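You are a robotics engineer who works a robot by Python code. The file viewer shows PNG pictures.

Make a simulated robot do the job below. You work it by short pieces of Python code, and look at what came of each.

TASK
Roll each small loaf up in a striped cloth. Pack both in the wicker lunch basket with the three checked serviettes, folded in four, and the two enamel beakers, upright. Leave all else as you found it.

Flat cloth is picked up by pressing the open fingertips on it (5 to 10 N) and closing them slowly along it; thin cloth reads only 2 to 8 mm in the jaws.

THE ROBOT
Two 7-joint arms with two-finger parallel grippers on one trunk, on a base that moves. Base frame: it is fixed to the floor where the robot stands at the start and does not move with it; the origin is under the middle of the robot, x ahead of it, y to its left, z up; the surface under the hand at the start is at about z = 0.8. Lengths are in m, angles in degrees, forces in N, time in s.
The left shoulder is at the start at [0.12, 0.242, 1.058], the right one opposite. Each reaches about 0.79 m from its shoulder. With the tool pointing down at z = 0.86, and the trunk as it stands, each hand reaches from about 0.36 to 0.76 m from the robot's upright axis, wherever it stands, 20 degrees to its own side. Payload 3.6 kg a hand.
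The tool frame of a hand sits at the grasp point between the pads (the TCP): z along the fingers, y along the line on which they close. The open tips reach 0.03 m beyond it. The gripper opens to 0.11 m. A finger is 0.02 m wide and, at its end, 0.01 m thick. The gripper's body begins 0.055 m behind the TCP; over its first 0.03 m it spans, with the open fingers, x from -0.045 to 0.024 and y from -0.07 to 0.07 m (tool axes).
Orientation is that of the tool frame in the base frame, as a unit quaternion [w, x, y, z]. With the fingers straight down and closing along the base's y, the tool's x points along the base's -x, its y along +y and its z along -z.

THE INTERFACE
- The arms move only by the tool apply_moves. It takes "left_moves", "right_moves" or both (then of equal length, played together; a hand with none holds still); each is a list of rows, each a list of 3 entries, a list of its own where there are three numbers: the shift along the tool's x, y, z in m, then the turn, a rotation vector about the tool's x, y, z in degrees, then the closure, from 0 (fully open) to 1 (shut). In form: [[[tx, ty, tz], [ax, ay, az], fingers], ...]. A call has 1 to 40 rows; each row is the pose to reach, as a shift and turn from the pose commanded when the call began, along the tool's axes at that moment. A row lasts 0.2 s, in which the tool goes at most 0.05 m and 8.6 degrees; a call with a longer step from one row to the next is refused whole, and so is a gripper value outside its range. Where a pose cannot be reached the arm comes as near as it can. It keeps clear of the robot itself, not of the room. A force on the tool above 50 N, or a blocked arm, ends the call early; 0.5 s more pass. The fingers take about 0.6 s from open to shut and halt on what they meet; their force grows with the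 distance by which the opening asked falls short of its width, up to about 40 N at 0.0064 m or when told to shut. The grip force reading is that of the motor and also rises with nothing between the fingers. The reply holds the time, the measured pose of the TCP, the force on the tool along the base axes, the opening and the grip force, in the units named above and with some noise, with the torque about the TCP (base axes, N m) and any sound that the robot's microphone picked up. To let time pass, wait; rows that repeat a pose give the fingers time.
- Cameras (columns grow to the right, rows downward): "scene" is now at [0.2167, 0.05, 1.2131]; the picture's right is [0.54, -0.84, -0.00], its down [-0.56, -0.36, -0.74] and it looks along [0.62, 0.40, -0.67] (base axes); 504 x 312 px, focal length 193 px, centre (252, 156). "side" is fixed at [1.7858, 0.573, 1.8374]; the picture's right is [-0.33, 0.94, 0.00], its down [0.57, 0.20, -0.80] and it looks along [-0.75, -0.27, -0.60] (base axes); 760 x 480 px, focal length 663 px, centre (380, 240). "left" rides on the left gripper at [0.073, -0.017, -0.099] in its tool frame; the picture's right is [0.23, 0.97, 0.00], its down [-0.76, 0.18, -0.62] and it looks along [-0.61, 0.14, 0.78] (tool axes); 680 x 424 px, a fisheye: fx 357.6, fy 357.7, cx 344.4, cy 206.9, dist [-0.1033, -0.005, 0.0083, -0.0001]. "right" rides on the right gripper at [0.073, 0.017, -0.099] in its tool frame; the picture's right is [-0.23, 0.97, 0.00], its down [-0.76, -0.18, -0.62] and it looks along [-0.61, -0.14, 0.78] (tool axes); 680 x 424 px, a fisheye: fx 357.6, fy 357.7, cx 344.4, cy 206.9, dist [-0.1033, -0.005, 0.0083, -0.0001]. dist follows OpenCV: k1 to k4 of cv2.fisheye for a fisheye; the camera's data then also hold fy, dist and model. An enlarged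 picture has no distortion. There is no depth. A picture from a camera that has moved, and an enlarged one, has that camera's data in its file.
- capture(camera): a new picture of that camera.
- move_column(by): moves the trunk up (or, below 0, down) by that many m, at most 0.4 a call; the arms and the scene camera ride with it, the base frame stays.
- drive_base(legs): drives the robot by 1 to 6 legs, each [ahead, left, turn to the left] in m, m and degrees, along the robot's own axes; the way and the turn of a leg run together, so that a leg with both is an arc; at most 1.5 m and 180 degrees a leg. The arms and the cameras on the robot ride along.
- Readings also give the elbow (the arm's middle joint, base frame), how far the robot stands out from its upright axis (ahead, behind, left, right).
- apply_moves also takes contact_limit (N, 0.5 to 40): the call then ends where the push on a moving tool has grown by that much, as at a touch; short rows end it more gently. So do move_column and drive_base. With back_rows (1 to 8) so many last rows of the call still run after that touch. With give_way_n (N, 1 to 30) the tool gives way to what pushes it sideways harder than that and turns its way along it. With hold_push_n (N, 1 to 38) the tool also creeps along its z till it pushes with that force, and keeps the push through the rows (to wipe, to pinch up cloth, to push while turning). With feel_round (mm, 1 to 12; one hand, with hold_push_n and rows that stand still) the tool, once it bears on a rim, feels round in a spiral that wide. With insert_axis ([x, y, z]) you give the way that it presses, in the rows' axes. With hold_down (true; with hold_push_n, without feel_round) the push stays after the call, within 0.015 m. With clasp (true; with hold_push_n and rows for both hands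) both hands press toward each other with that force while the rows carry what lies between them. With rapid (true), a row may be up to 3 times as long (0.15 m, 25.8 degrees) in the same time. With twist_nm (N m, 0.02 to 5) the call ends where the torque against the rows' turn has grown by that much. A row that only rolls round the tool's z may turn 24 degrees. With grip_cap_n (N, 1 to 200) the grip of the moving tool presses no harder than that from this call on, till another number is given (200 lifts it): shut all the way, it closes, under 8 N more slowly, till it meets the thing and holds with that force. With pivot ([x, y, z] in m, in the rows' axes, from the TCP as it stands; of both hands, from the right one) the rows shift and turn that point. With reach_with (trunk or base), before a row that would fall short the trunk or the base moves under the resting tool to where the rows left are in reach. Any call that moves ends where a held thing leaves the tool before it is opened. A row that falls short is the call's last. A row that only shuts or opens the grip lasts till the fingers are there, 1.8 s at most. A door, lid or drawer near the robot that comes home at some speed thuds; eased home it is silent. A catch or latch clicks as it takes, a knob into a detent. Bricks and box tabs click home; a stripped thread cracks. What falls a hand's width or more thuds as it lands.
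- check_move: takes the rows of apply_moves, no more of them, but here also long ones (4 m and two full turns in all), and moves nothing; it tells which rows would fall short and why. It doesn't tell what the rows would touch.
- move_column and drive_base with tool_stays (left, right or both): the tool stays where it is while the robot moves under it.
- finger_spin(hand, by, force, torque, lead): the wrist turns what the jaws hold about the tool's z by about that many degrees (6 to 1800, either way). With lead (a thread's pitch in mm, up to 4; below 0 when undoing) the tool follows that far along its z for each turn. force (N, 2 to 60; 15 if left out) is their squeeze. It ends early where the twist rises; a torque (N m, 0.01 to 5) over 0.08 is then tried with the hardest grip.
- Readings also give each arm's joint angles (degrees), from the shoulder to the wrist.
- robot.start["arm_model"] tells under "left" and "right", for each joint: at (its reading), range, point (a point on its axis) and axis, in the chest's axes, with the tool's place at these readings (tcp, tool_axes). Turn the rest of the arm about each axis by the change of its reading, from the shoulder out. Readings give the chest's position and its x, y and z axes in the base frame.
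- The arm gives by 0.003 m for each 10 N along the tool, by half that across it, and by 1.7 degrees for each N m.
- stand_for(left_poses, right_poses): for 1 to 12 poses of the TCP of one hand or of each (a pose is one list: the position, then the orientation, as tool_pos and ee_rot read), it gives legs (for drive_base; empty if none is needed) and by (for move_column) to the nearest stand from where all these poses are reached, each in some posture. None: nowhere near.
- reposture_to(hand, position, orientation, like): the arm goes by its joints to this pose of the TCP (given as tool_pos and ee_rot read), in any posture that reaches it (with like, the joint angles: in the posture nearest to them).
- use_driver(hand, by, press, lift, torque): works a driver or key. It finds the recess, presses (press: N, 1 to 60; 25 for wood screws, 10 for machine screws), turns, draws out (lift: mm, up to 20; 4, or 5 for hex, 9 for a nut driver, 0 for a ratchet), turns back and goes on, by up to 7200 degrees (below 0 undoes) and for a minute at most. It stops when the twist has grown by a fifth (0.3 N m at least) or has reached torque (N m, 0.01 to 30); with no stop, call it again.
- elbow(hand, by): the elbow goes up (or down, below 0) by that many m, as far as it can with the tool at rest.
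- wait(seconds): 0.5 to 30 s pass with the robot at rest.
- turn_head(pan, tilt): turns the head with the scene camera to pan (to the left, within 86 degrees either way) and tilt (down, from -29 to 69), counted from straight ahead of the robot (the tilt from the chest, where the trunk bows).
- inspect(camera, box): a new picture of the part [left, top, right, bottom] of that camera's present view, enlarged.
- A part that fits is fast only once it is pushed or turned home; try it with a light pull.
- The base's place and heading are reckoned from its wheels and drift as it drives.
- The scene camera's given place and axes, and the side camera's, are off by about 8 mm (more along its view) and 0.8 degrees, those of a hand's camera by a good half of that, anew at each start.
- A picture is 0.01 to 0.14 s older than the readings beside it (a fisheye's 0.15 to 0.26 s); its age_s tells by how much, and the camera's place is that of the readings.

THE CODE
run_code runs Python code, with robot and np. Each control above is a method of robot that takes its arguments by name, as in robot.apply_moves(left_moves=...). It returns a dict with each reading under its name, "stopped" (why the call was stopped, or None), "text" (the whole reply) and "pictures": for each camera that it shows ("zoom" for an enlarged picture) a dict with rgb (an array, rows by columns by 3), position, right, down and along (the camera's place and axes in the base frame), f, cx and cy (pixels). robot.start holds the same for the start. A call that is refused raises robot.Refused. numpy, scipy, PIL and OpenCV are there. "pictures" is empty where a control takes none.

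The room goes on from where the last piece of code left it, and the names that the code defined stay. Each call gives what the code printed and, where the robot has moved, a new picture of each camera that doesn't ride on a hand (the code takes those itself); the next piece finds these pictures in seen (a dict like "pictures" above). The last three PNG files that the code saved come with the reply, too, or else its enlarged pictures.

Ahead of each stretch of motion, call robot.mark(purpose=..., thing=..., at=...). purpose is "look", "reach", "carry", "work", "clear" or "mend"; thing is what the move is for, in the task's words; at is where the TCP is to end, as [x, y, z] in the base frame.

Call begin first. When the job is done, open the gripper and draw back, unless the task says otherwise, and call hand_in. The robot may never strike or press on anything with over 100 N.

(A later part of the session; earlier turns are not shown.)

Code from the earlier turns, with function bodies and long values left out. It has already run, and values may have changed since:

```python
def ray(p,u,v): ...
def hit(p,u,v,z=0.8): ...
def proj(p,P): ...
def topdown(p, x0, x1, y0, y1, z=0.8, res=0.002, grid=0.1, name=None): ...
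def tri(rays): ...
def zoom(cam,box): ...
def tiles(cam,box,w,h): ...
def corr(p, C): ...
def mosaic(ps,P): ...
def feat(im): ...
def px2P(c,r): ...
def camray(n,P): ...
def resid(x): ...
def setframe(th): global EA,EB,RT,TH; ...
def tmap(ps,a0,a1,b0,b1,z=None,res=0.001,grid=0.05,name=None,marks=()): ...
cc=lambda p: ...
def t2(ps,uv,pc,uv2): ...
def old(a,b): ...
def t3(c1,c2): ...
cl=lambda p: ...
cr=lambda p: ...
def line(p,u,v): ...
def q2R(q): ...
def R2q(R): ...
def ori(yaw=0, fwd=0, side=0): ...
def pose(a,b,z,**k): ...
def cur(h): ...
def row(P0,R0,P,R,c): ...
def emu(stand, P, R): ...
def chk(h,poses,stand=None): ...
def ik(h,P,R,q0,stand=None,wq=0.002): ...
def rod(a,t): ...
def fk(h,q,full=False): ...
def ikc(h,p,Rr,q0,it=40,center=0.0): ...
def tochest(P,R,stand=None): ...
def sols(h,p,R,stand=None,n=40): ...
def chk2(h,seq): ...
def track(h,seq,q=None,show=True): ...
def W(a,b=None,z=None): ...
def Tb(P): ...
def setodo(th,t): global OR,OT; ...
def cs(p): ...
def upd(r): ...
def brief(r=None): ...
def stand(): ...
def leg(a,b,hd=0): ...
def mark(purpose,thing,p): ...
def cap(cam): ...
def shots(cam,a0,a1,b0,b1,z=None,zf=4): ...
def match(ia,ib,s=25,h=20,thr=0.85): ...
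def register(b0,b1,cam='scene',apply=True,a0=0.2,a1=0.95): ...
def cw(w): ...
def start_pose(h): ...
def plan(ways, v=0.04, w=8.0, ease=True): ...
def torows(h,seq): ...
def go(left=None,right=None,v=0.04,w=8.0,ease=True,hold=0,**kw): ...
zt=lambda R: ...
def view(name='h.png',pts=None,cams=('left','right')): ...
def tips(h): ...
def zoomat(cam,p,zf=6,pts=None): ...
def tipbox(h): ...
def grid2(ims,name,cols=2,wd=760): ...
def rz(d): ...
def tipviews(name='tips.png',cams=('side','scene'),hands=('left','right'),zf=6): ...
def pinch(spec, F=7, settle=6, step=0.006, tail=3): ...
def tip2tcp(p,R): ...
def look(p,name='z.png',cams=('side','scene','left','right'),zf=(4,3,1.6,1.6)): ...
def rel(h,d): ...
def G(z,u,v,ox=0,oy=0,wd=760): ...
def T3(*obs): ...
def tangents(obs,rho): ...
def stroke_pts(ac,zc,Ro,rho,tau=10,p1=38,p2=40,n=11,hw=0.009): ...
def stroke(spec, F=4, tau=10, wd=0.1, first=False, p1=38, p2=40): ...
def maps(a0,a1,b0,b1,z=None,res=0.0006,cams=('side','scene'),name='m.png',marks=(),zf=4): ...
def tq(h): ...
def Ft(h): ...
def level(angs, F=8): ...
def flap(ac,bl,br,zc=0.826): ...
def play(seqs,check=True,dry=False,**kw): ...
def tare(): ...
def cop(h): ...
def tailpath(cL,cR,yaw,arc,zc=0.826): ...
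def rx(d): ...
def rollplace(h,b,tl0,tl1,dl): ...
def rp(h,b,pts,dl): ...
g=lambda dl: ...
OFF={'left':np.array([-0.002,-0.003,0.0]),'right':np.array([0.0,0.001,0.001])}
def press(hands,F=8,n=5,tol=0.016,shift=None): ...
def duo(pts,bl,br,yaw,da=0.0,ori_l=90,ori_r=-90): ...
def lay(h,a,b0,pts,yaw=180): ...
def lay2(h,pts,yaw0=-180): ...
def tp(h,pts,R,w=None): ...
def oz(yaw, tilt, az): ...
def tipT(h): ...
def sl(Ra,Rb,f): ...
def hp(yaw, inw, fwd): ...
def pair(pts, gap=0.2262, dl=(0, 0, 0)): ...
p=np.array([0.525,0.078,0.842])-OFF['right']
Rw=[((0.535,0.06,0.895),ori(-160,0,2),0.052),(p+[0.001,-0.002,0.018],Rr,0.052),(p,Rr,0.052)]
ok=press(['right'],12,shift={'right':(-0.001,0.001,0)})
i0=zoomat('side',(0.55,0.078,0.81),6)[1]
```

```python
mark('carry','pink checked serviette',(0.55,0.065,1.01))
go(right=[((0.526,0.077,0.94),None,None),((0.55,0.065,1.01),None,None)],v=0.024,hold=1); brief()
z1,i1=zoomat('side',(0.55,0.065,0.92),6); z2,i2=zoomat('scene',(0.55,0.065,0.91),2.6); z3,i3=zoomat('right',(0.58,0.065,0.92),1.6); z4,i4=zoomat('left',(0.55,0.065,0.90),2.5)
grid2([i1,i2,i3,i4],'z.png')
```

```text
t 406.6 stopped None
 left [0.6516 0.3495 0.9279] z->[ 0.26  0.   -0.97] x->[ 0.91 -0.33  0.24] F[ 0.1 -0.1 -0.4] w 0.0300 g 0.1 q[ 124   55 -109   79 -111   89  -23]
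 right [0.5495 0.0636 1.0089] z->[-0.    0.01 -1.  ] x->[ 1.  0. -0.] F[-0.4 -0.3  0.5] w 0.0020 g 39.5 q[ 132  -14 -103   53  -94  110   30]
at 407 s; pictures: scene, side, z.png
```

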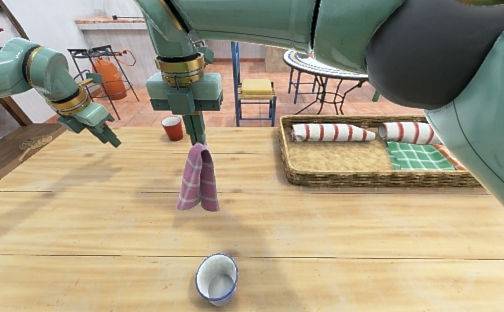

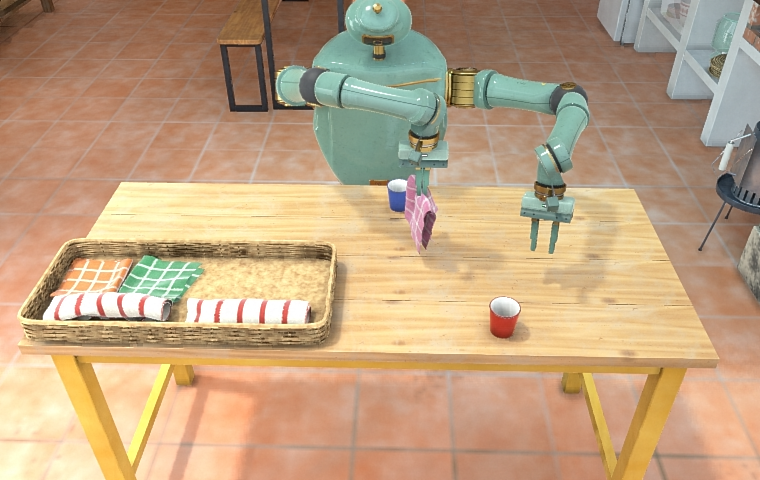

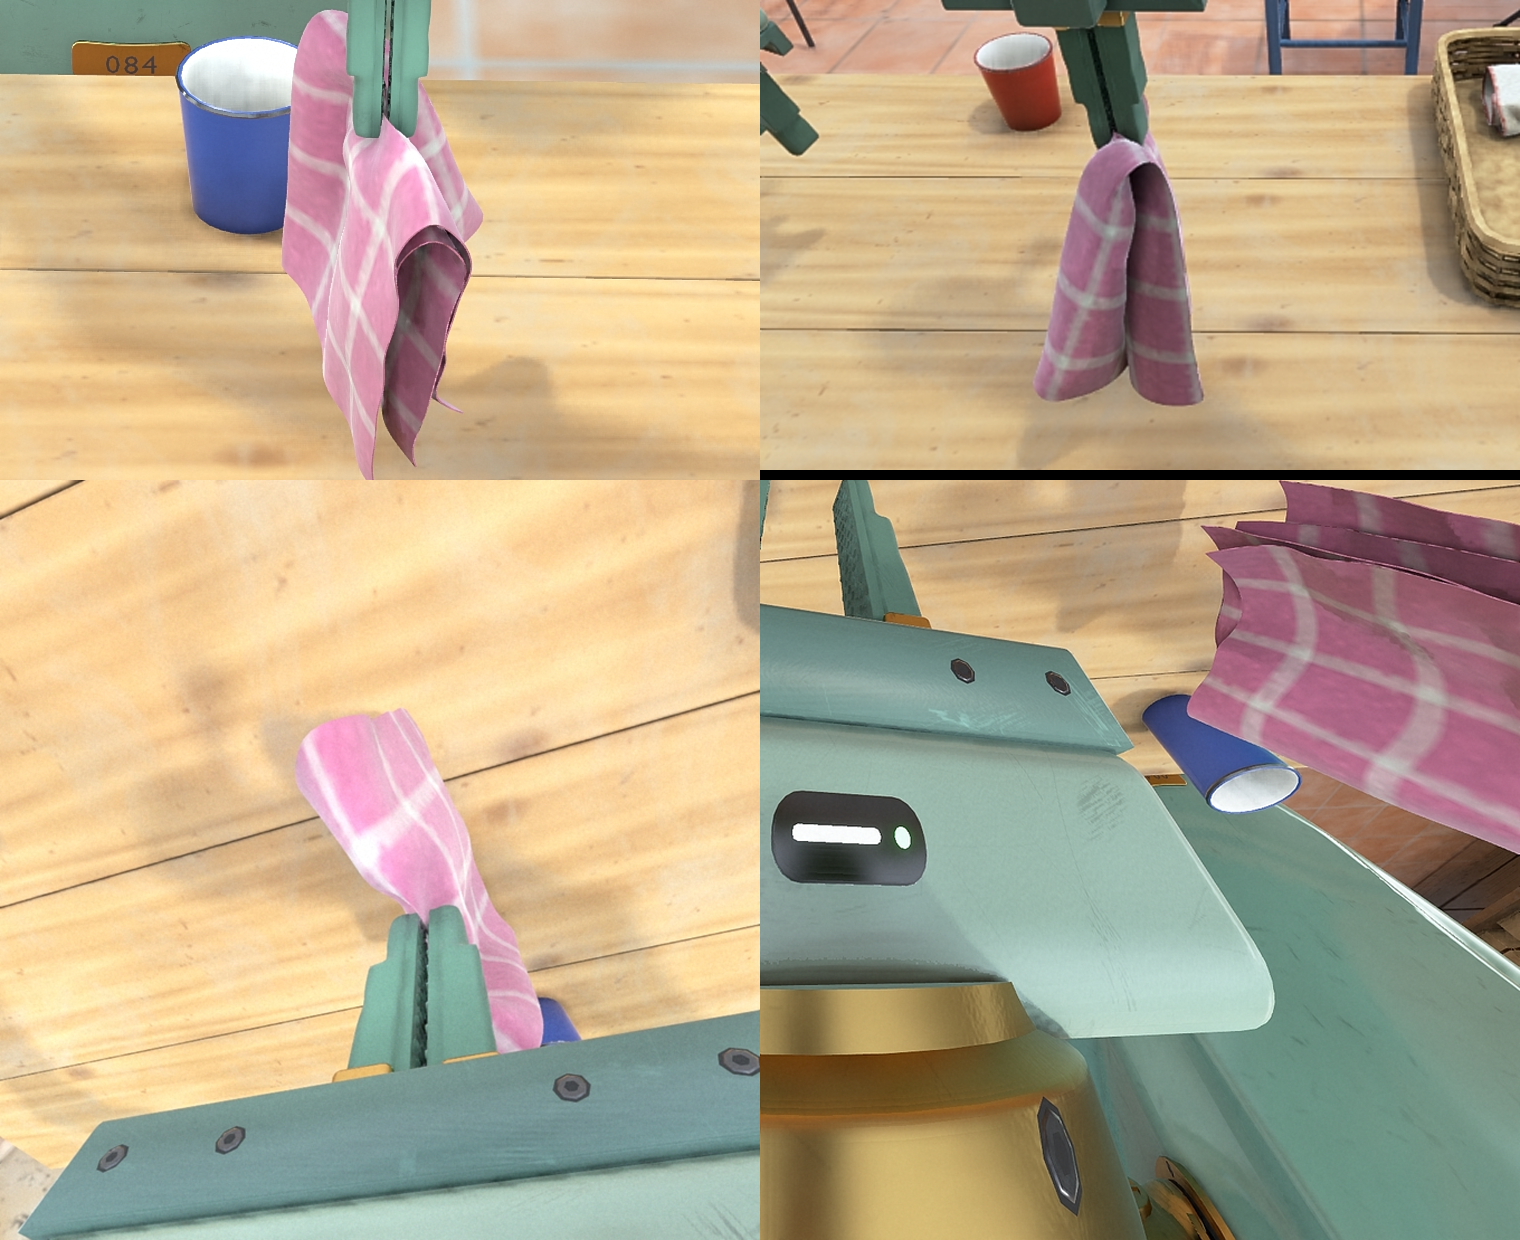

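```python
P=lay2('right',[(0.62,0.055,0.965,-14,8,3),(0.675,0.02,0.935,-24,14,7),(0.691,-0.035,0.922,-22,18,6),(0.692,-0.10,0.915,-14,22,3),(0.692,-0.17,0.905,-8,25,1),(0.692,-0.24,0.895,-8,27,0),(0.692,-0.32,0.872,-6,29,1),(0.691,-0.385,0.845,-5,30,3),(0.691,-0.424,0.825,-4,30,4)])
go(right=P,v=0.02,dry=True)
mark('carry','pink checked serviette',P[-1][0])
go(right=P[:5],v=0.022,w=6); brief()
z1,i1=zoomat('side',(0.69,-0.12,0.86),6); z2,i2=zoomat('scene',(0.69,-0.12,0.86),3.5); z3,i3=zoomat('right',(0.69,-0.12,0.85),1.5)
grid2([i1,i2,i3],'z.png')
```

```text
32 rows every row is in reach
t 410.7 stopped None
 left [0.6517 0.3495 0.9277] z->[ 0.26  0.   -0.97] x->[ 0.91 -0.33  0.24] F[ 0.   0.  -0.3] w 0.0300 g 0.0 q[ 124   55 -109   79 -111   89  -23]
 right [ 0.6902 -0.1843  0.9288] z->[ 0.02  0.43 -0.9 ] x->[ 0.99 -0.13 -0.04] F[-0.6 -0.   0.5] w 0.0020 g 40.0 q[113  25 -96  59 -89  91  12]
at 411 s; pictures: scene, side, z.png
```

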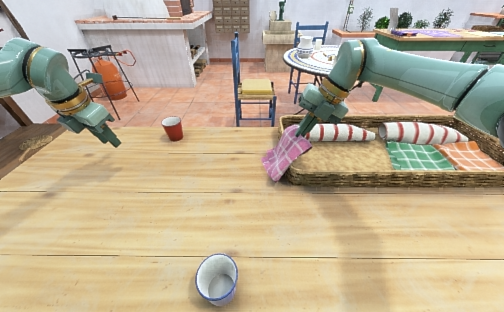

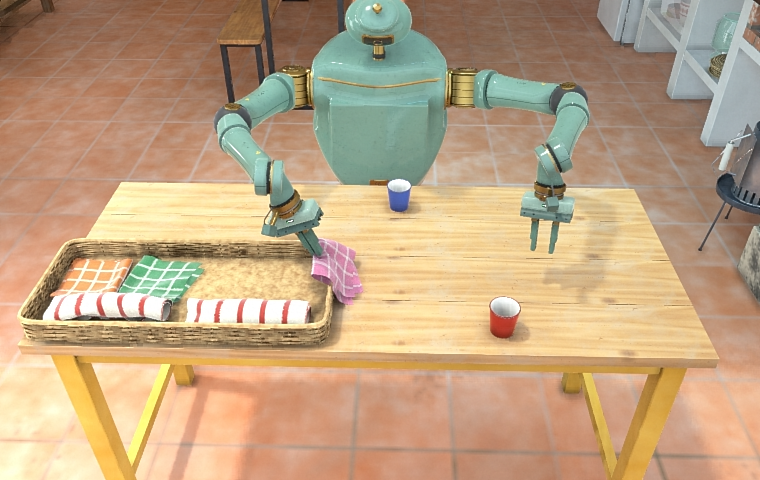

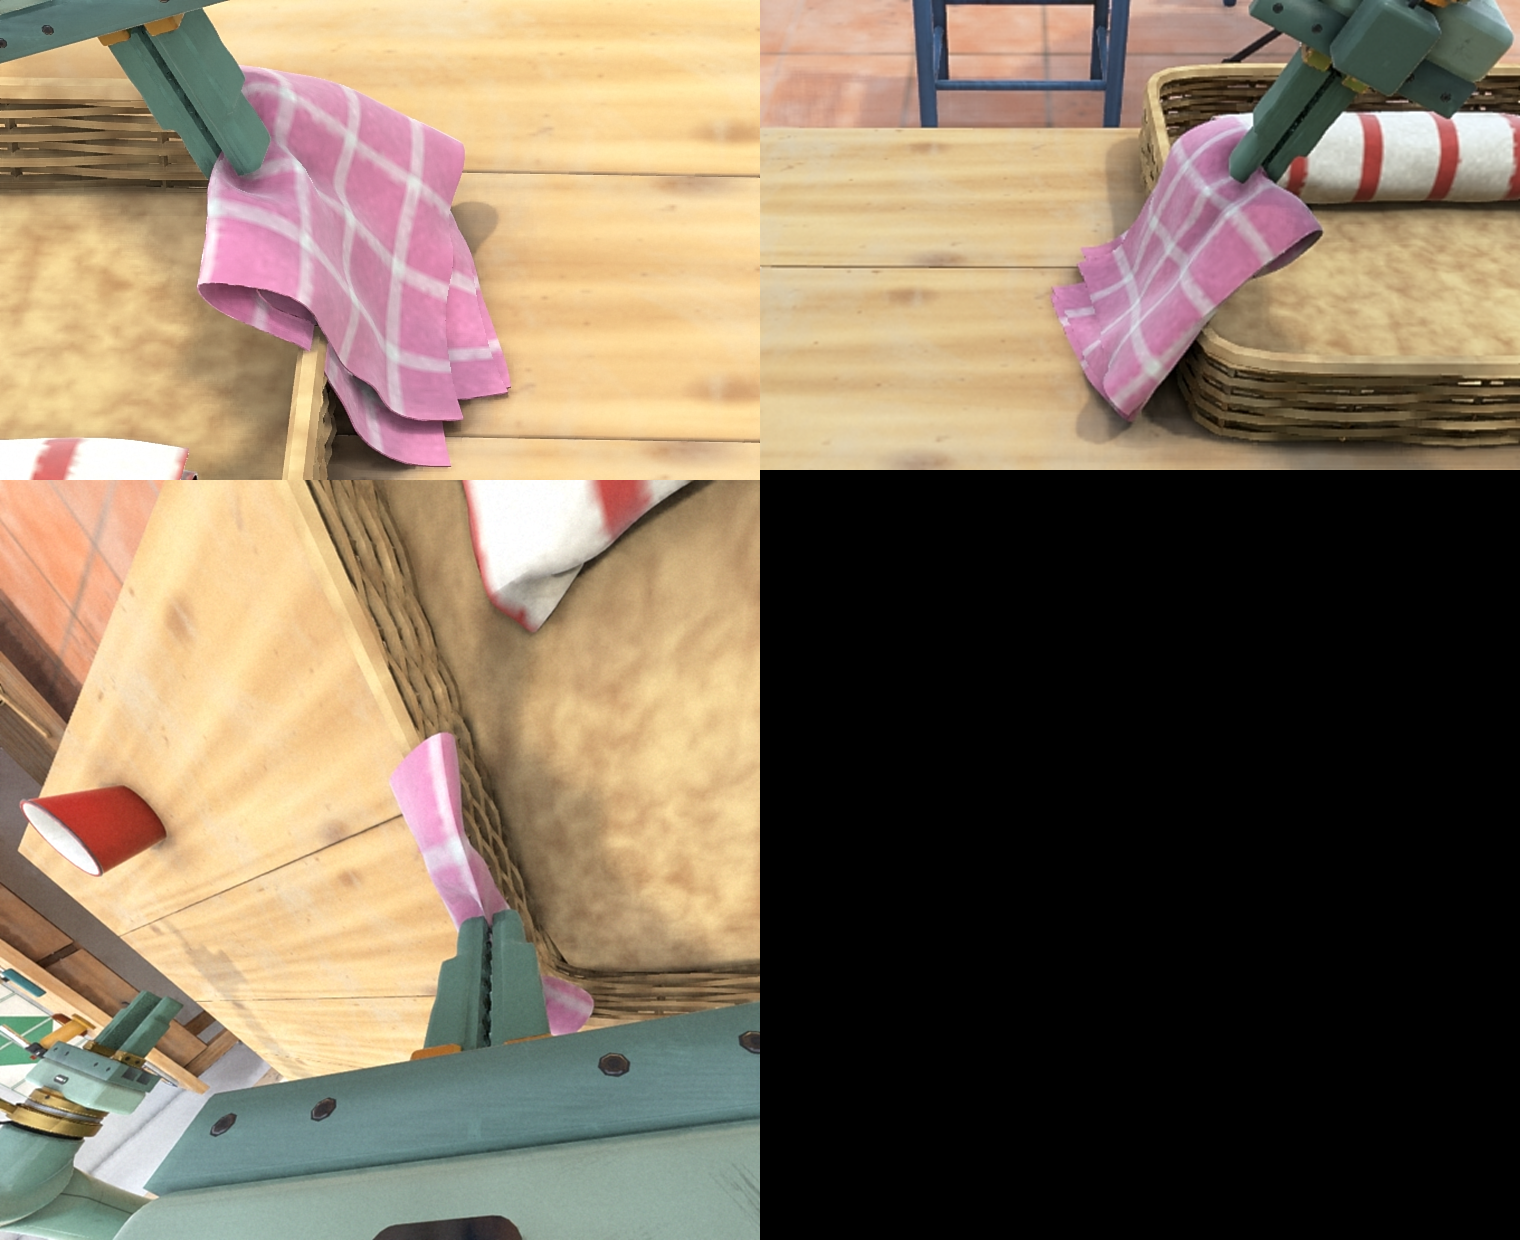

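```python
go(right=P[5:],v=0.019,w=6,hold=1); brief()
z1,i1=zoomat('side',(0.69,-0.36,0.82),6); z2,i2=zoomat('scene',(0.69,-0.36,0.82),4); z3,i3=zoomat('right',(0.69,-0.37,0.82),1.5)
grid2([i1,i2,i3],'z.png')
```

```text
t 414.7 stopped None
 left [0.6516 0.3493 0.9278] z->[ 0.26  0.   -0.97] x->[ 0.91 -0.33  0.24] F[ 0.2 -0.5 -0.4] w 0.0300 g 0.1 q[ 124   55 -109   79 -111   89  -23]
 right [ 0.6883 -0.4404  0.8476] z->[ 0.07  0.5  -0.86] x->[ 0.99 -0.1   0.03] F[-0.5 -0.3  0.7] w 0.0020 g 39.7 q[103  42 -97  36 -84  99 -34]
at 415 s; pictures: scene, side, z.png
```

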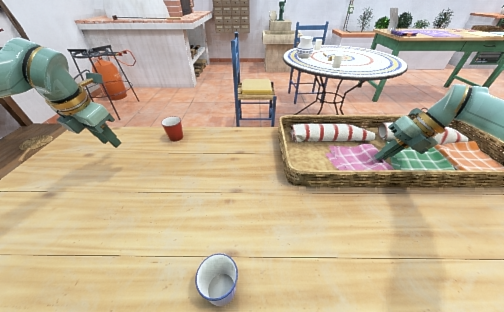

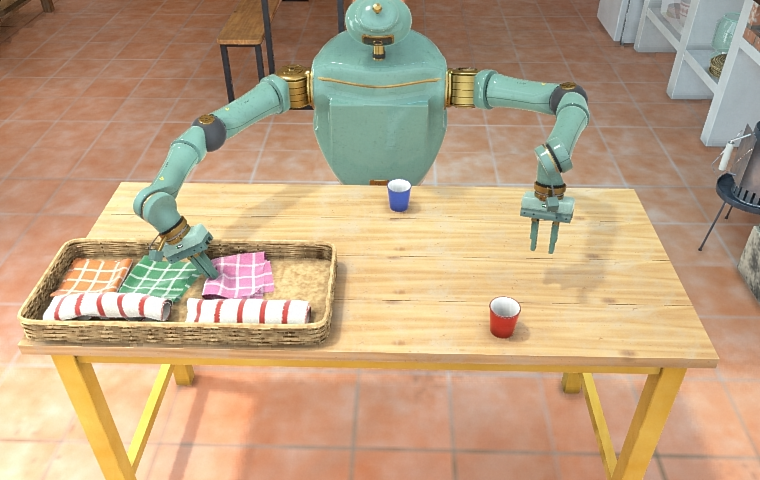

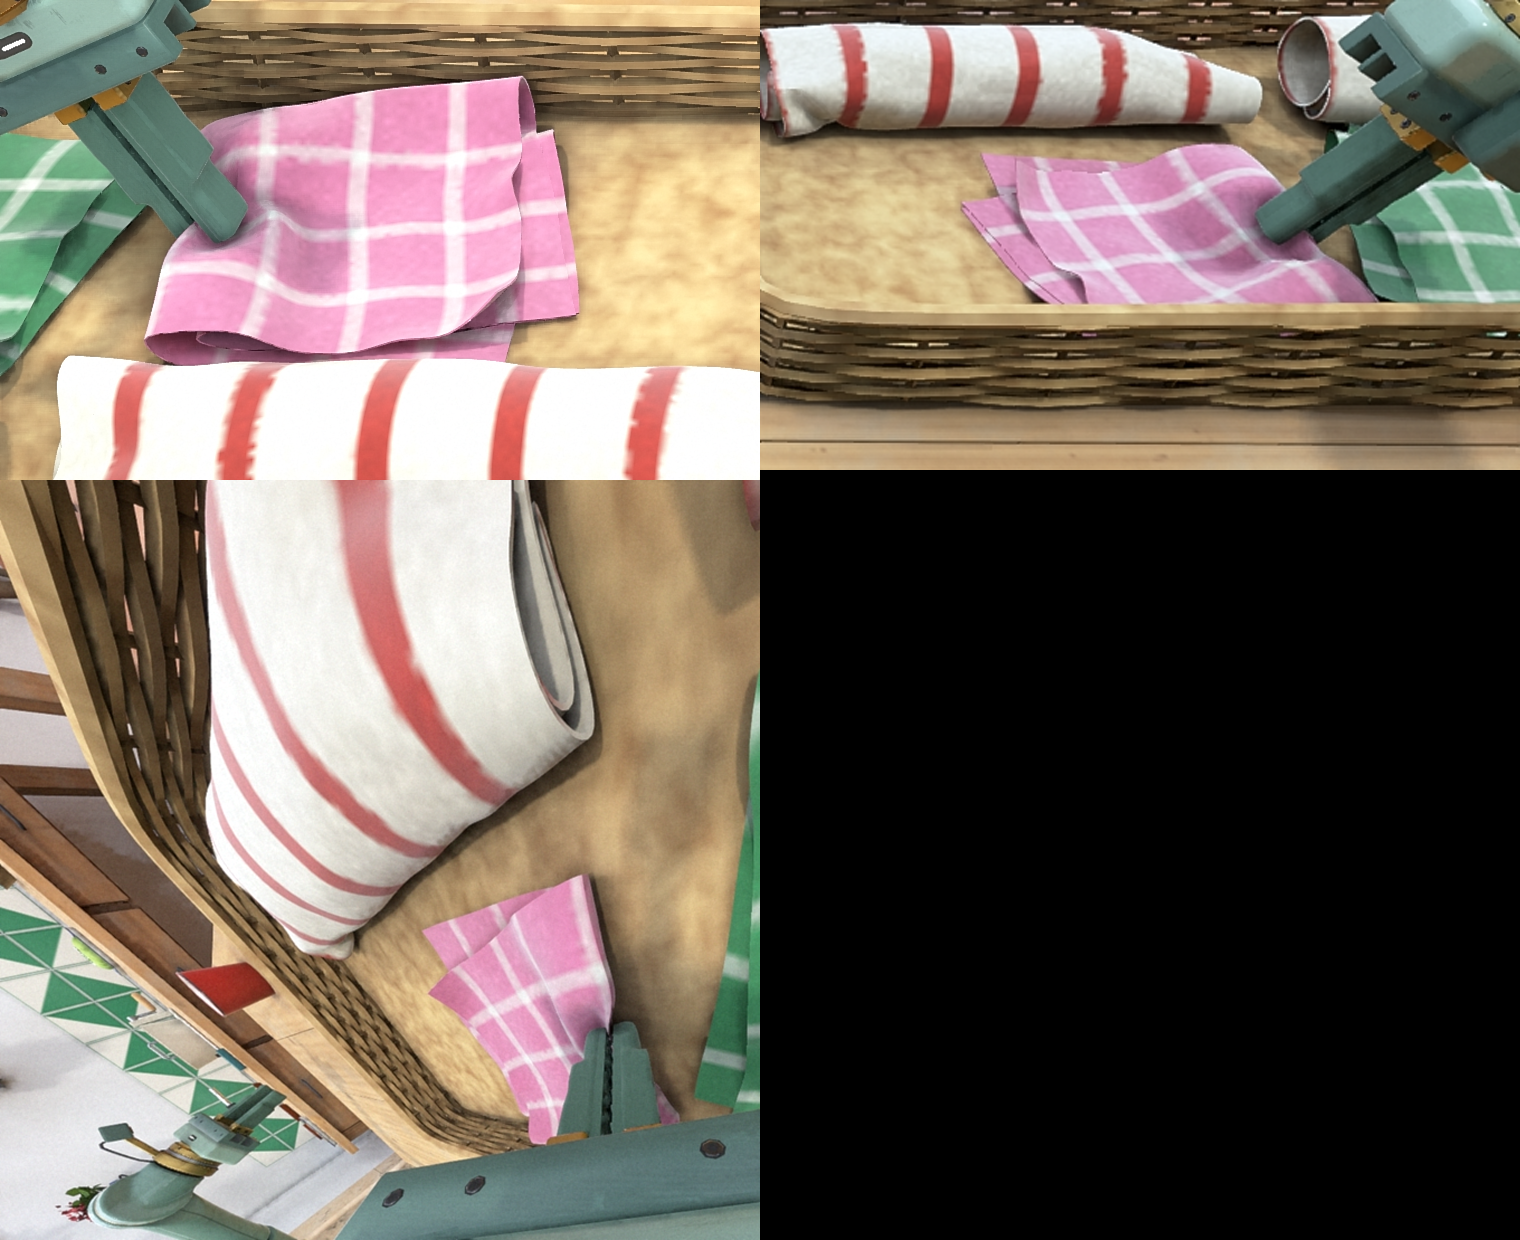

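```python
P=lay2('right',[(0.703,-0.432,0.824,-5,29,6)])
go(right=P,v=0.01)
mark('clear','pink checked serviette',(0.67,-0.45,0.92))
go(right=[(rel('right',(0,-0.006,0.004)),None,0.028)],ease=False,hold=1)
zr=zt(cur('right')[1])
go(right=[(rel('right',-0.03*zr),None,None),((0.67,-0.45,0.92),ori(-180,8,12),0.02)],v=[0.02,0.03]); brief()
maps(0.58,0.80,-0.52,-0.22,z=0.815,cams=('side','scene'),zf=5,res=0.0004,name='m2.png')
z1,i1=zoomat('side',(0.69,-0.37,0.82),6); z2,i2=zoomat('scene',(0.69,-0.37,0.82),4.5); z3,i3=zoomat('right',(0.70,-0.37,0.82),1.8)
grid2([i1,i2,i3],'z.png')
```

```text
t 418.0 stopped None
 left [0.6517 0.3492 0.9278] z->[ 0.26  0.   -0.97] x->[ 0.91 -0.33  0.24] F[ 0.2 -0.3 -0.3] w 0.0300 g 0.1 q[ 124   55 -109   79 -111   89  -23]
 right [ 0.6694 -0.4506  0.9175] z->[ 0.14  0.21 -0.97] x->[ 0.99 -0.03  0.14] F[-0.4 -0.5  0.7] w 0.0211 g 0.0 q[ 118   51 -104   63 -100   95  -17]
at 418 s; pictures: scene, side, m2.png, z.png
```

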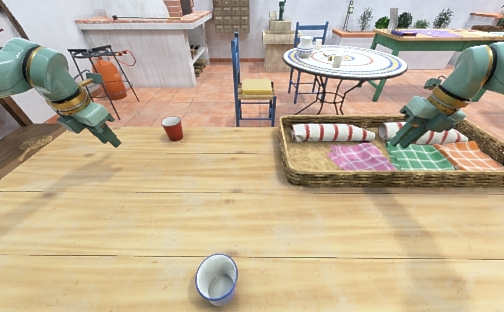

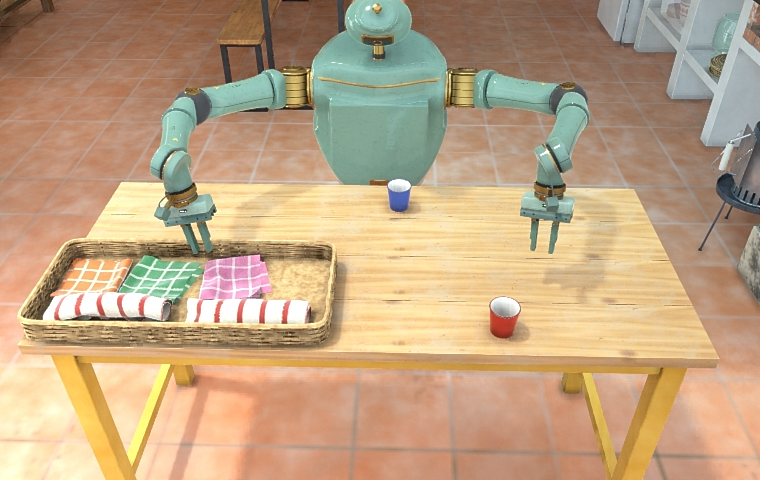

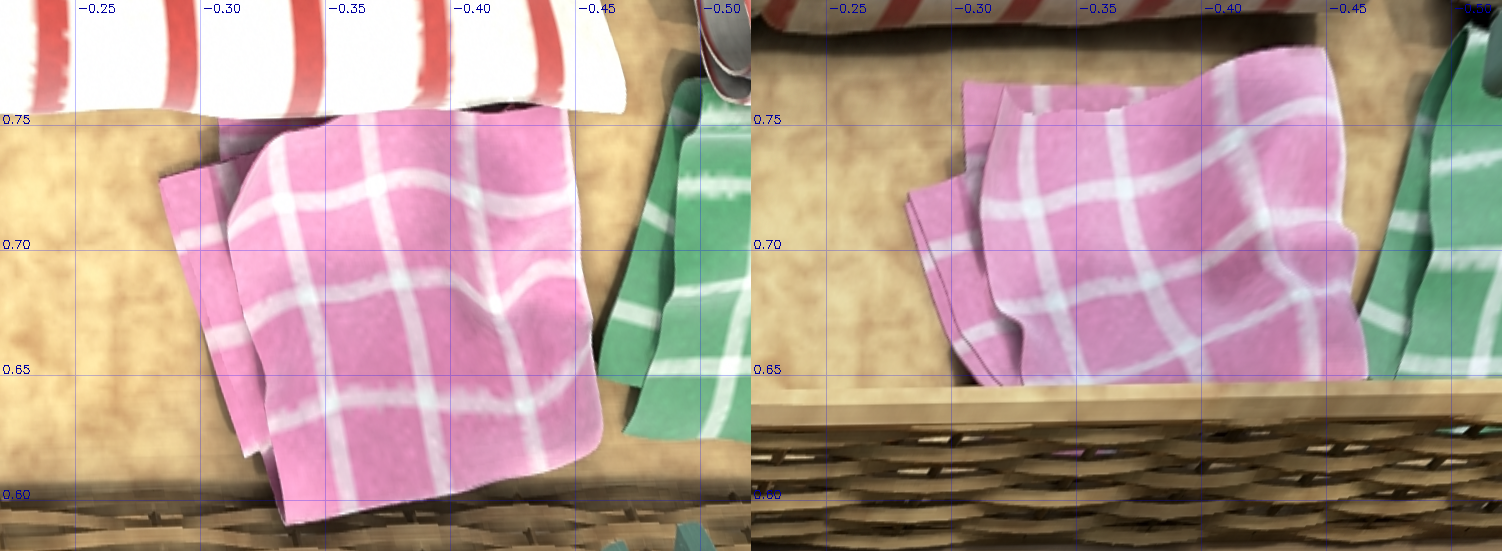

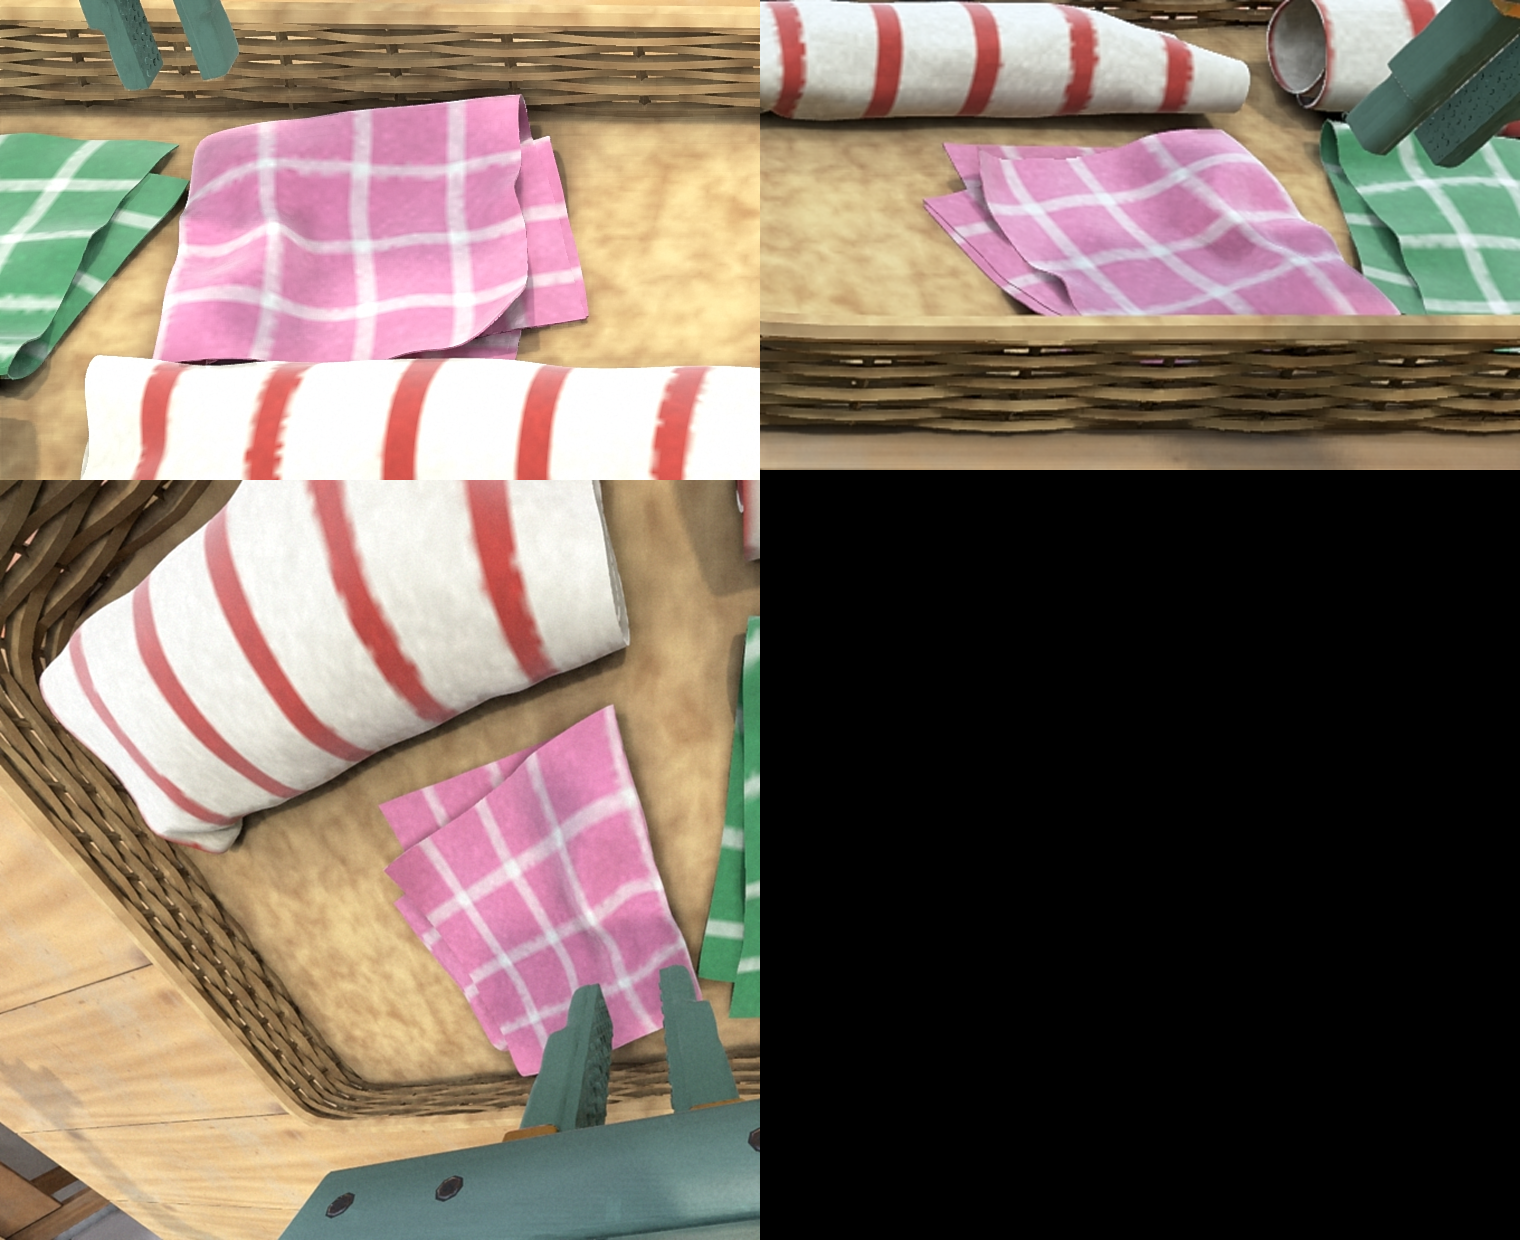

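```python
print('inner corner',T3(G(z1,588,319),G(z2,923,200,760)))
print('top corner',T3(G(z2,982,151,760),G(z3,385,870,0,480)))
print('bottom corner',T3(G(z2,944,142,760),G(z3,380,803,0,480)))
for n,s,c in [('x1',(461,299),(1032,208)),('x2',(364,313),(1111,197)),('x3',(267,299),(1187,175)),('y1',(459,238),(1072,262)),('y2',(363,246),(1149,248)),('y3',(273,230),(1233,216)),('w3',(267,164),(1300,262))]:
    print(n,T3(G(z1,*s),G(z2,*c,760)))
print('top crease corner',T3(G(z1,521,96),G(z3,522,1076,0,480)),'low crease corner',T3(G(z1,549,137),G(z3,498,1049,0,480)))
print('spine far',T3(G(z2,1222,130,760),G(z3,612,705,0,480)))
grid2([zoomat('side',(0.70,-0.31,0.815),11)[1],zoomat('scene',(0.71,-0.31,0.815),8)[1],zoomat('right',(0.72,-0.31,0.815),4.5)[1],zoomat('left',(0.70,-0.31,0.815),6)[1]],'z.png')
```

```text
inner corner (array([ 0.7261, -0.2838,  0.8124]), array([0., 0.]))
top corner (array([ 0.7409, -0.3101,  0.8325]), array([0.0014, 0.0014]))
bottom corner (array([ 0.7724, -0.3072,  0.8123]), array([0.0001, 0.0001]))
x1 (array([ 0.7189, -0.3337,  0.8145]), array([0.0011, 0.0011]))
x2 (array([ 0.7268, -0.3719,  0.8145]), array([0.0007, 0.0007]))
x3 (array([ 0.7316, -0.4067,  0.8248]), array([0.0001, 0.0001]))
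y1 (array([ 0.6823, -0.3407,  0.8138]), array([0.0021, 0.0021]))
y2 (array([ 0.6903, -0.3775,  0.8156]), array([0.0019, 0.0019]))
y3 (array([ 0.6966, -0.4112,  0.8294]), array([0.0005, 0.0005]))
w3 (array([ 0.661 , -0.4214,  0.8338]), array([0.0001, 0.0001]))
top crease corner (array([ 0.6065, -0.3295,  0.8277]), array([0.0004, 0.0004])) low crease corner (array([ 0.626 , -0.3153,  0.8218]), array([0.0002, 0.0002]))
spine far (array([ 0.771 , -0.4426,  0.8217]), array([0.0008, 0.0008]))
at 418 s; pictures: z.png
```

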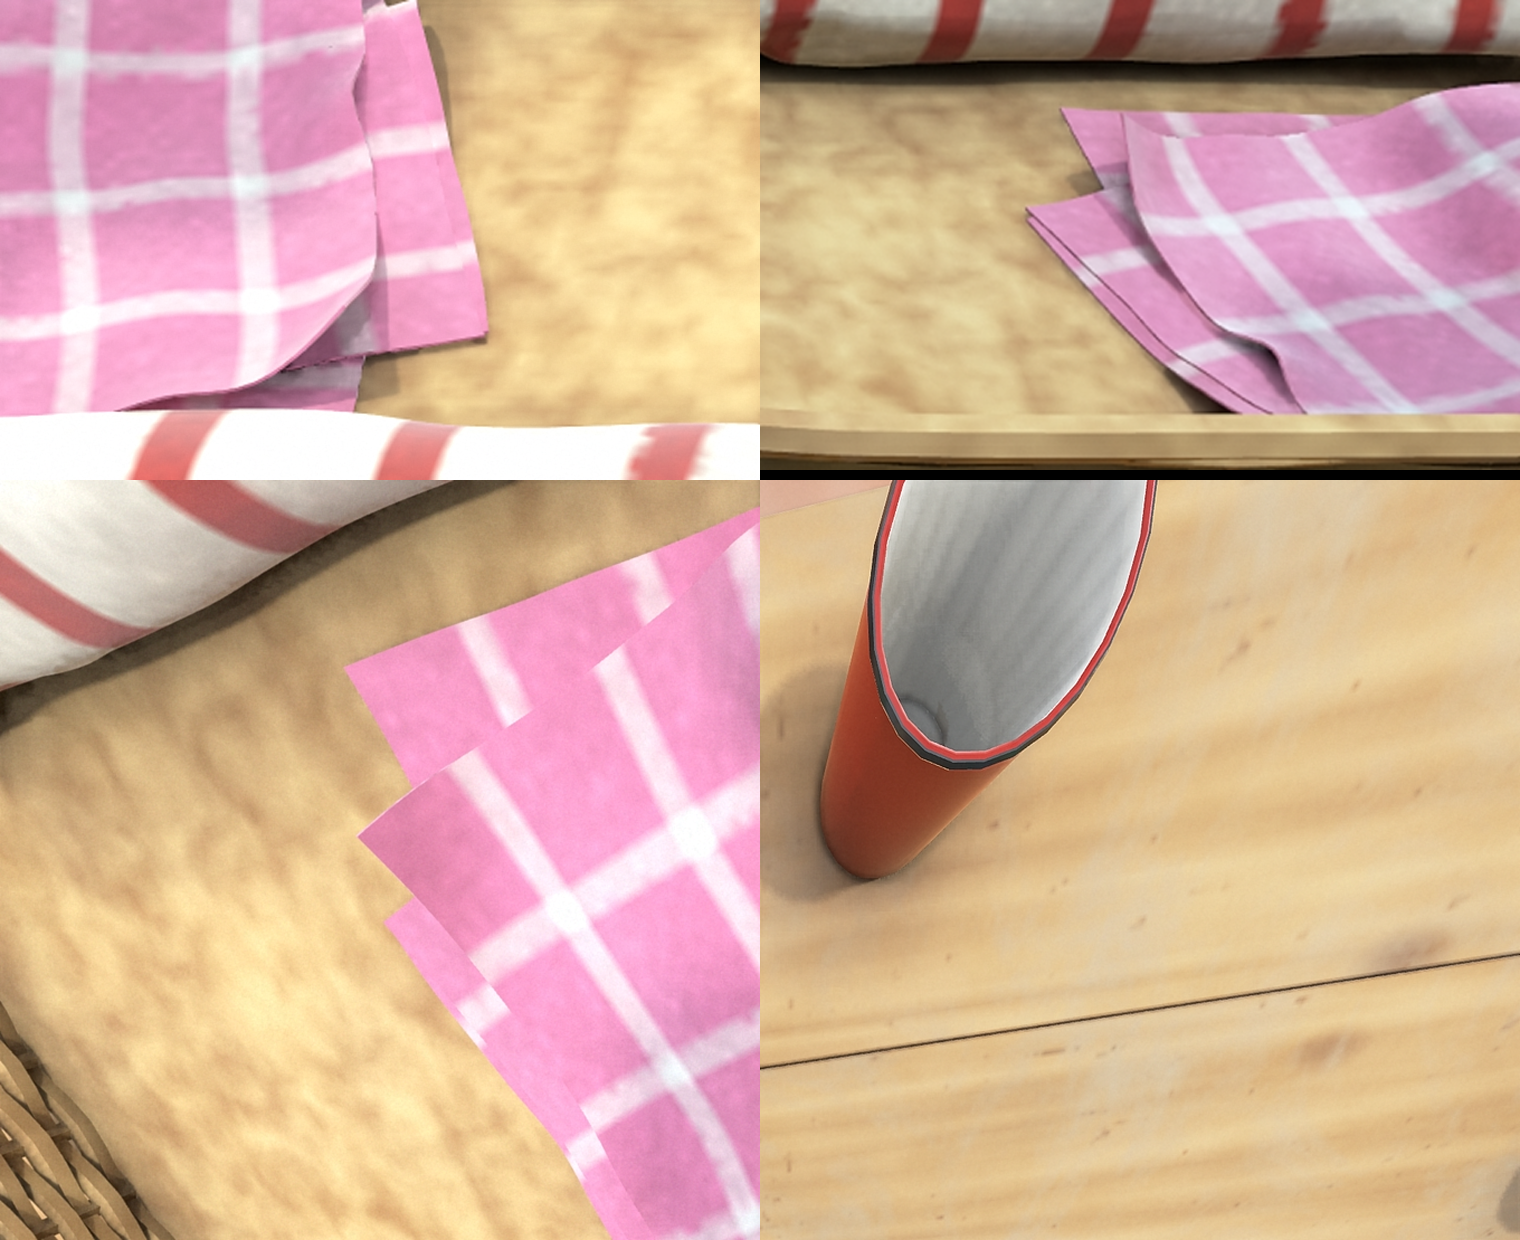

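```python
RR=ori(-180,8,3)
P=tp('right',[(0.672,-0.430,0.862),(0.672,-0.430,0.835),(0.672,-0.430,0.8175),(0.672,-0.430,0.8175),(0.674,-0.425,0.852),(0.705,-0.31,0.858),(0.711,-0.2965,0.835),(0.711,-0.2965,0.8155)],RR,0.0)
mark('work','pink checked serviette',P[2][0])
go(right=P,v=[0.03,0.018,0.01,0.01,0.022,0.04,0.02,0.012]); brief()
grid2([zoomat('side',(0.70,-0.35,0.815),6,tipbox('right')+RT@OFF['right'])[1],zoomat('scene',(0.71,-0.33,0.815),5,tipbox('right')+RT@OFF['right'])[1]],'z.png')
```

```text
t 421.2 stopped None
 left [0.6514 0.3495 0.9281] z->[ 0.26 -0.   -0.97] x->[ 0.91 -0.33  0.24] F[-0.  -0.4 -0.4] w 0.0300 g 0.1 q[ 124   55 -109   79 -111   89  -23]
 right [ 0.7062 -0.2992  0.8433] z->[ 0.14  0.05 -0.99] x->[ 0.99 -0.01  0.14] F[-0.9 -0.5  3.4] w 0.0000 g 30.0 q[ 110   31 -105   62 -107   86    6]
at 421 s; pictures: scene, side, z.png
```

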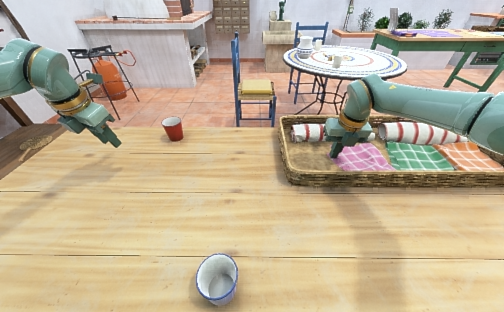

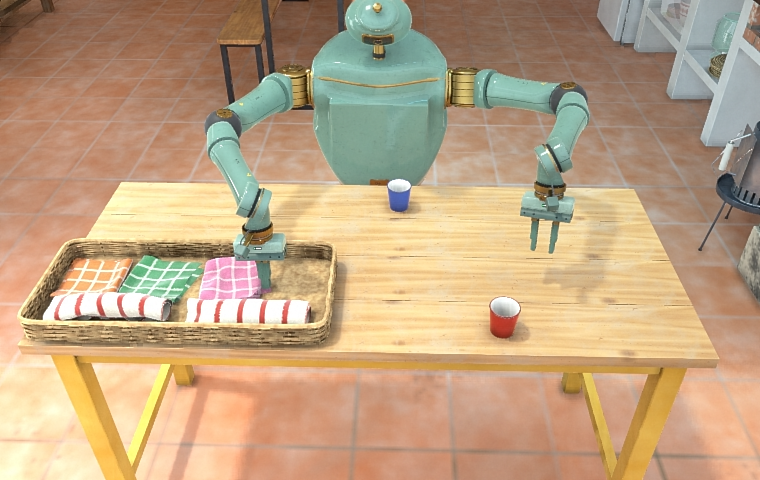

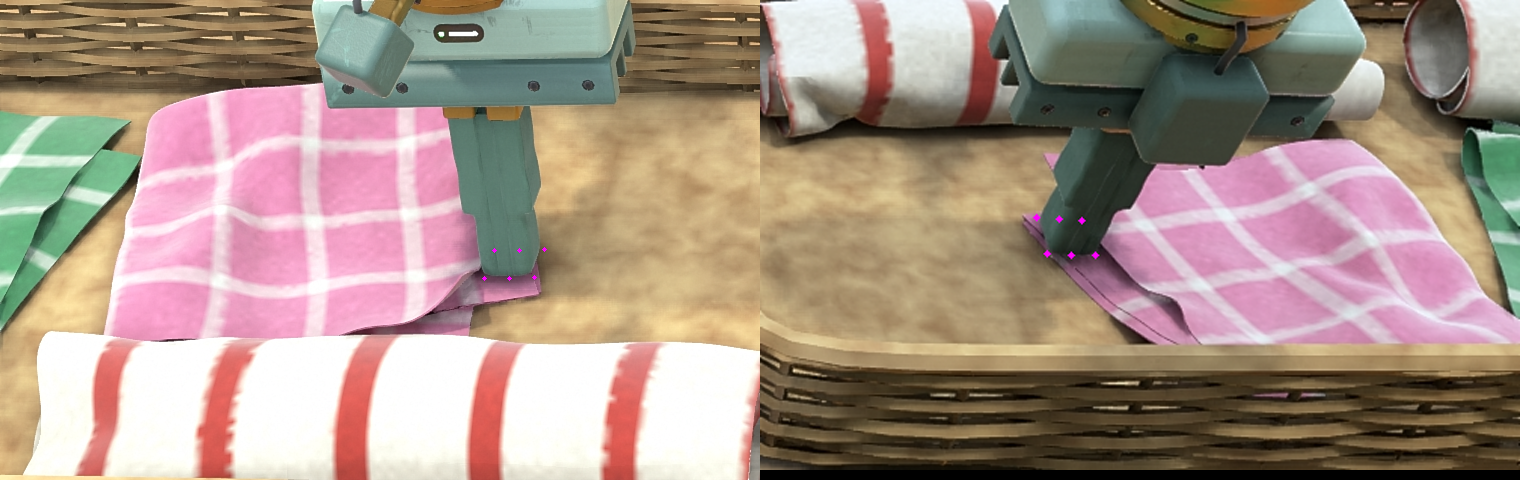

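```python
mark('work','pink checked serviette',rel('right',(0.026,-0.004,0)))
go(right=[(rel('right',(0.026,-0.004,0.0002)),None,None)],v=0.008,hold=1); brief()
grid2([zoomat('side',(0.70,-0.35,0.815),6)[1],zoomat('scene',(0.71,-0.33,0.815),5)[1],zoomat('right',(0.74,-0.33,0.815),1.8)[1]],'z.png')
maps(0.58,0.80,-0.52,-0.22,z=0.815,cams=('side','scene'),zf=5,res=0.0004,name='m2.png')
```

```text
t 422.4 stopped None
 left [0.6515 0.3494 0.9279] z->[ 0.26 -0.   -0.97] x->[ 0.91 -0.33  0.24] F[-0.1 -0.3 -0.4] w 0.0300 g 0.1 q[ 124   55 -109   79 -111   89  -23]
 right [ 0.7321 -0.3027  0.8431] z->[ 0.13  0.05 -0.99] x->[ 0.99 -0.01  0.13] F[-0.8 -0.4  2.6] w 0.0000 g 30.8 q[ 109   25 -105   49 -105   87   -2]
at 422 s; pictures: scene, side, z.png, m2.png
```

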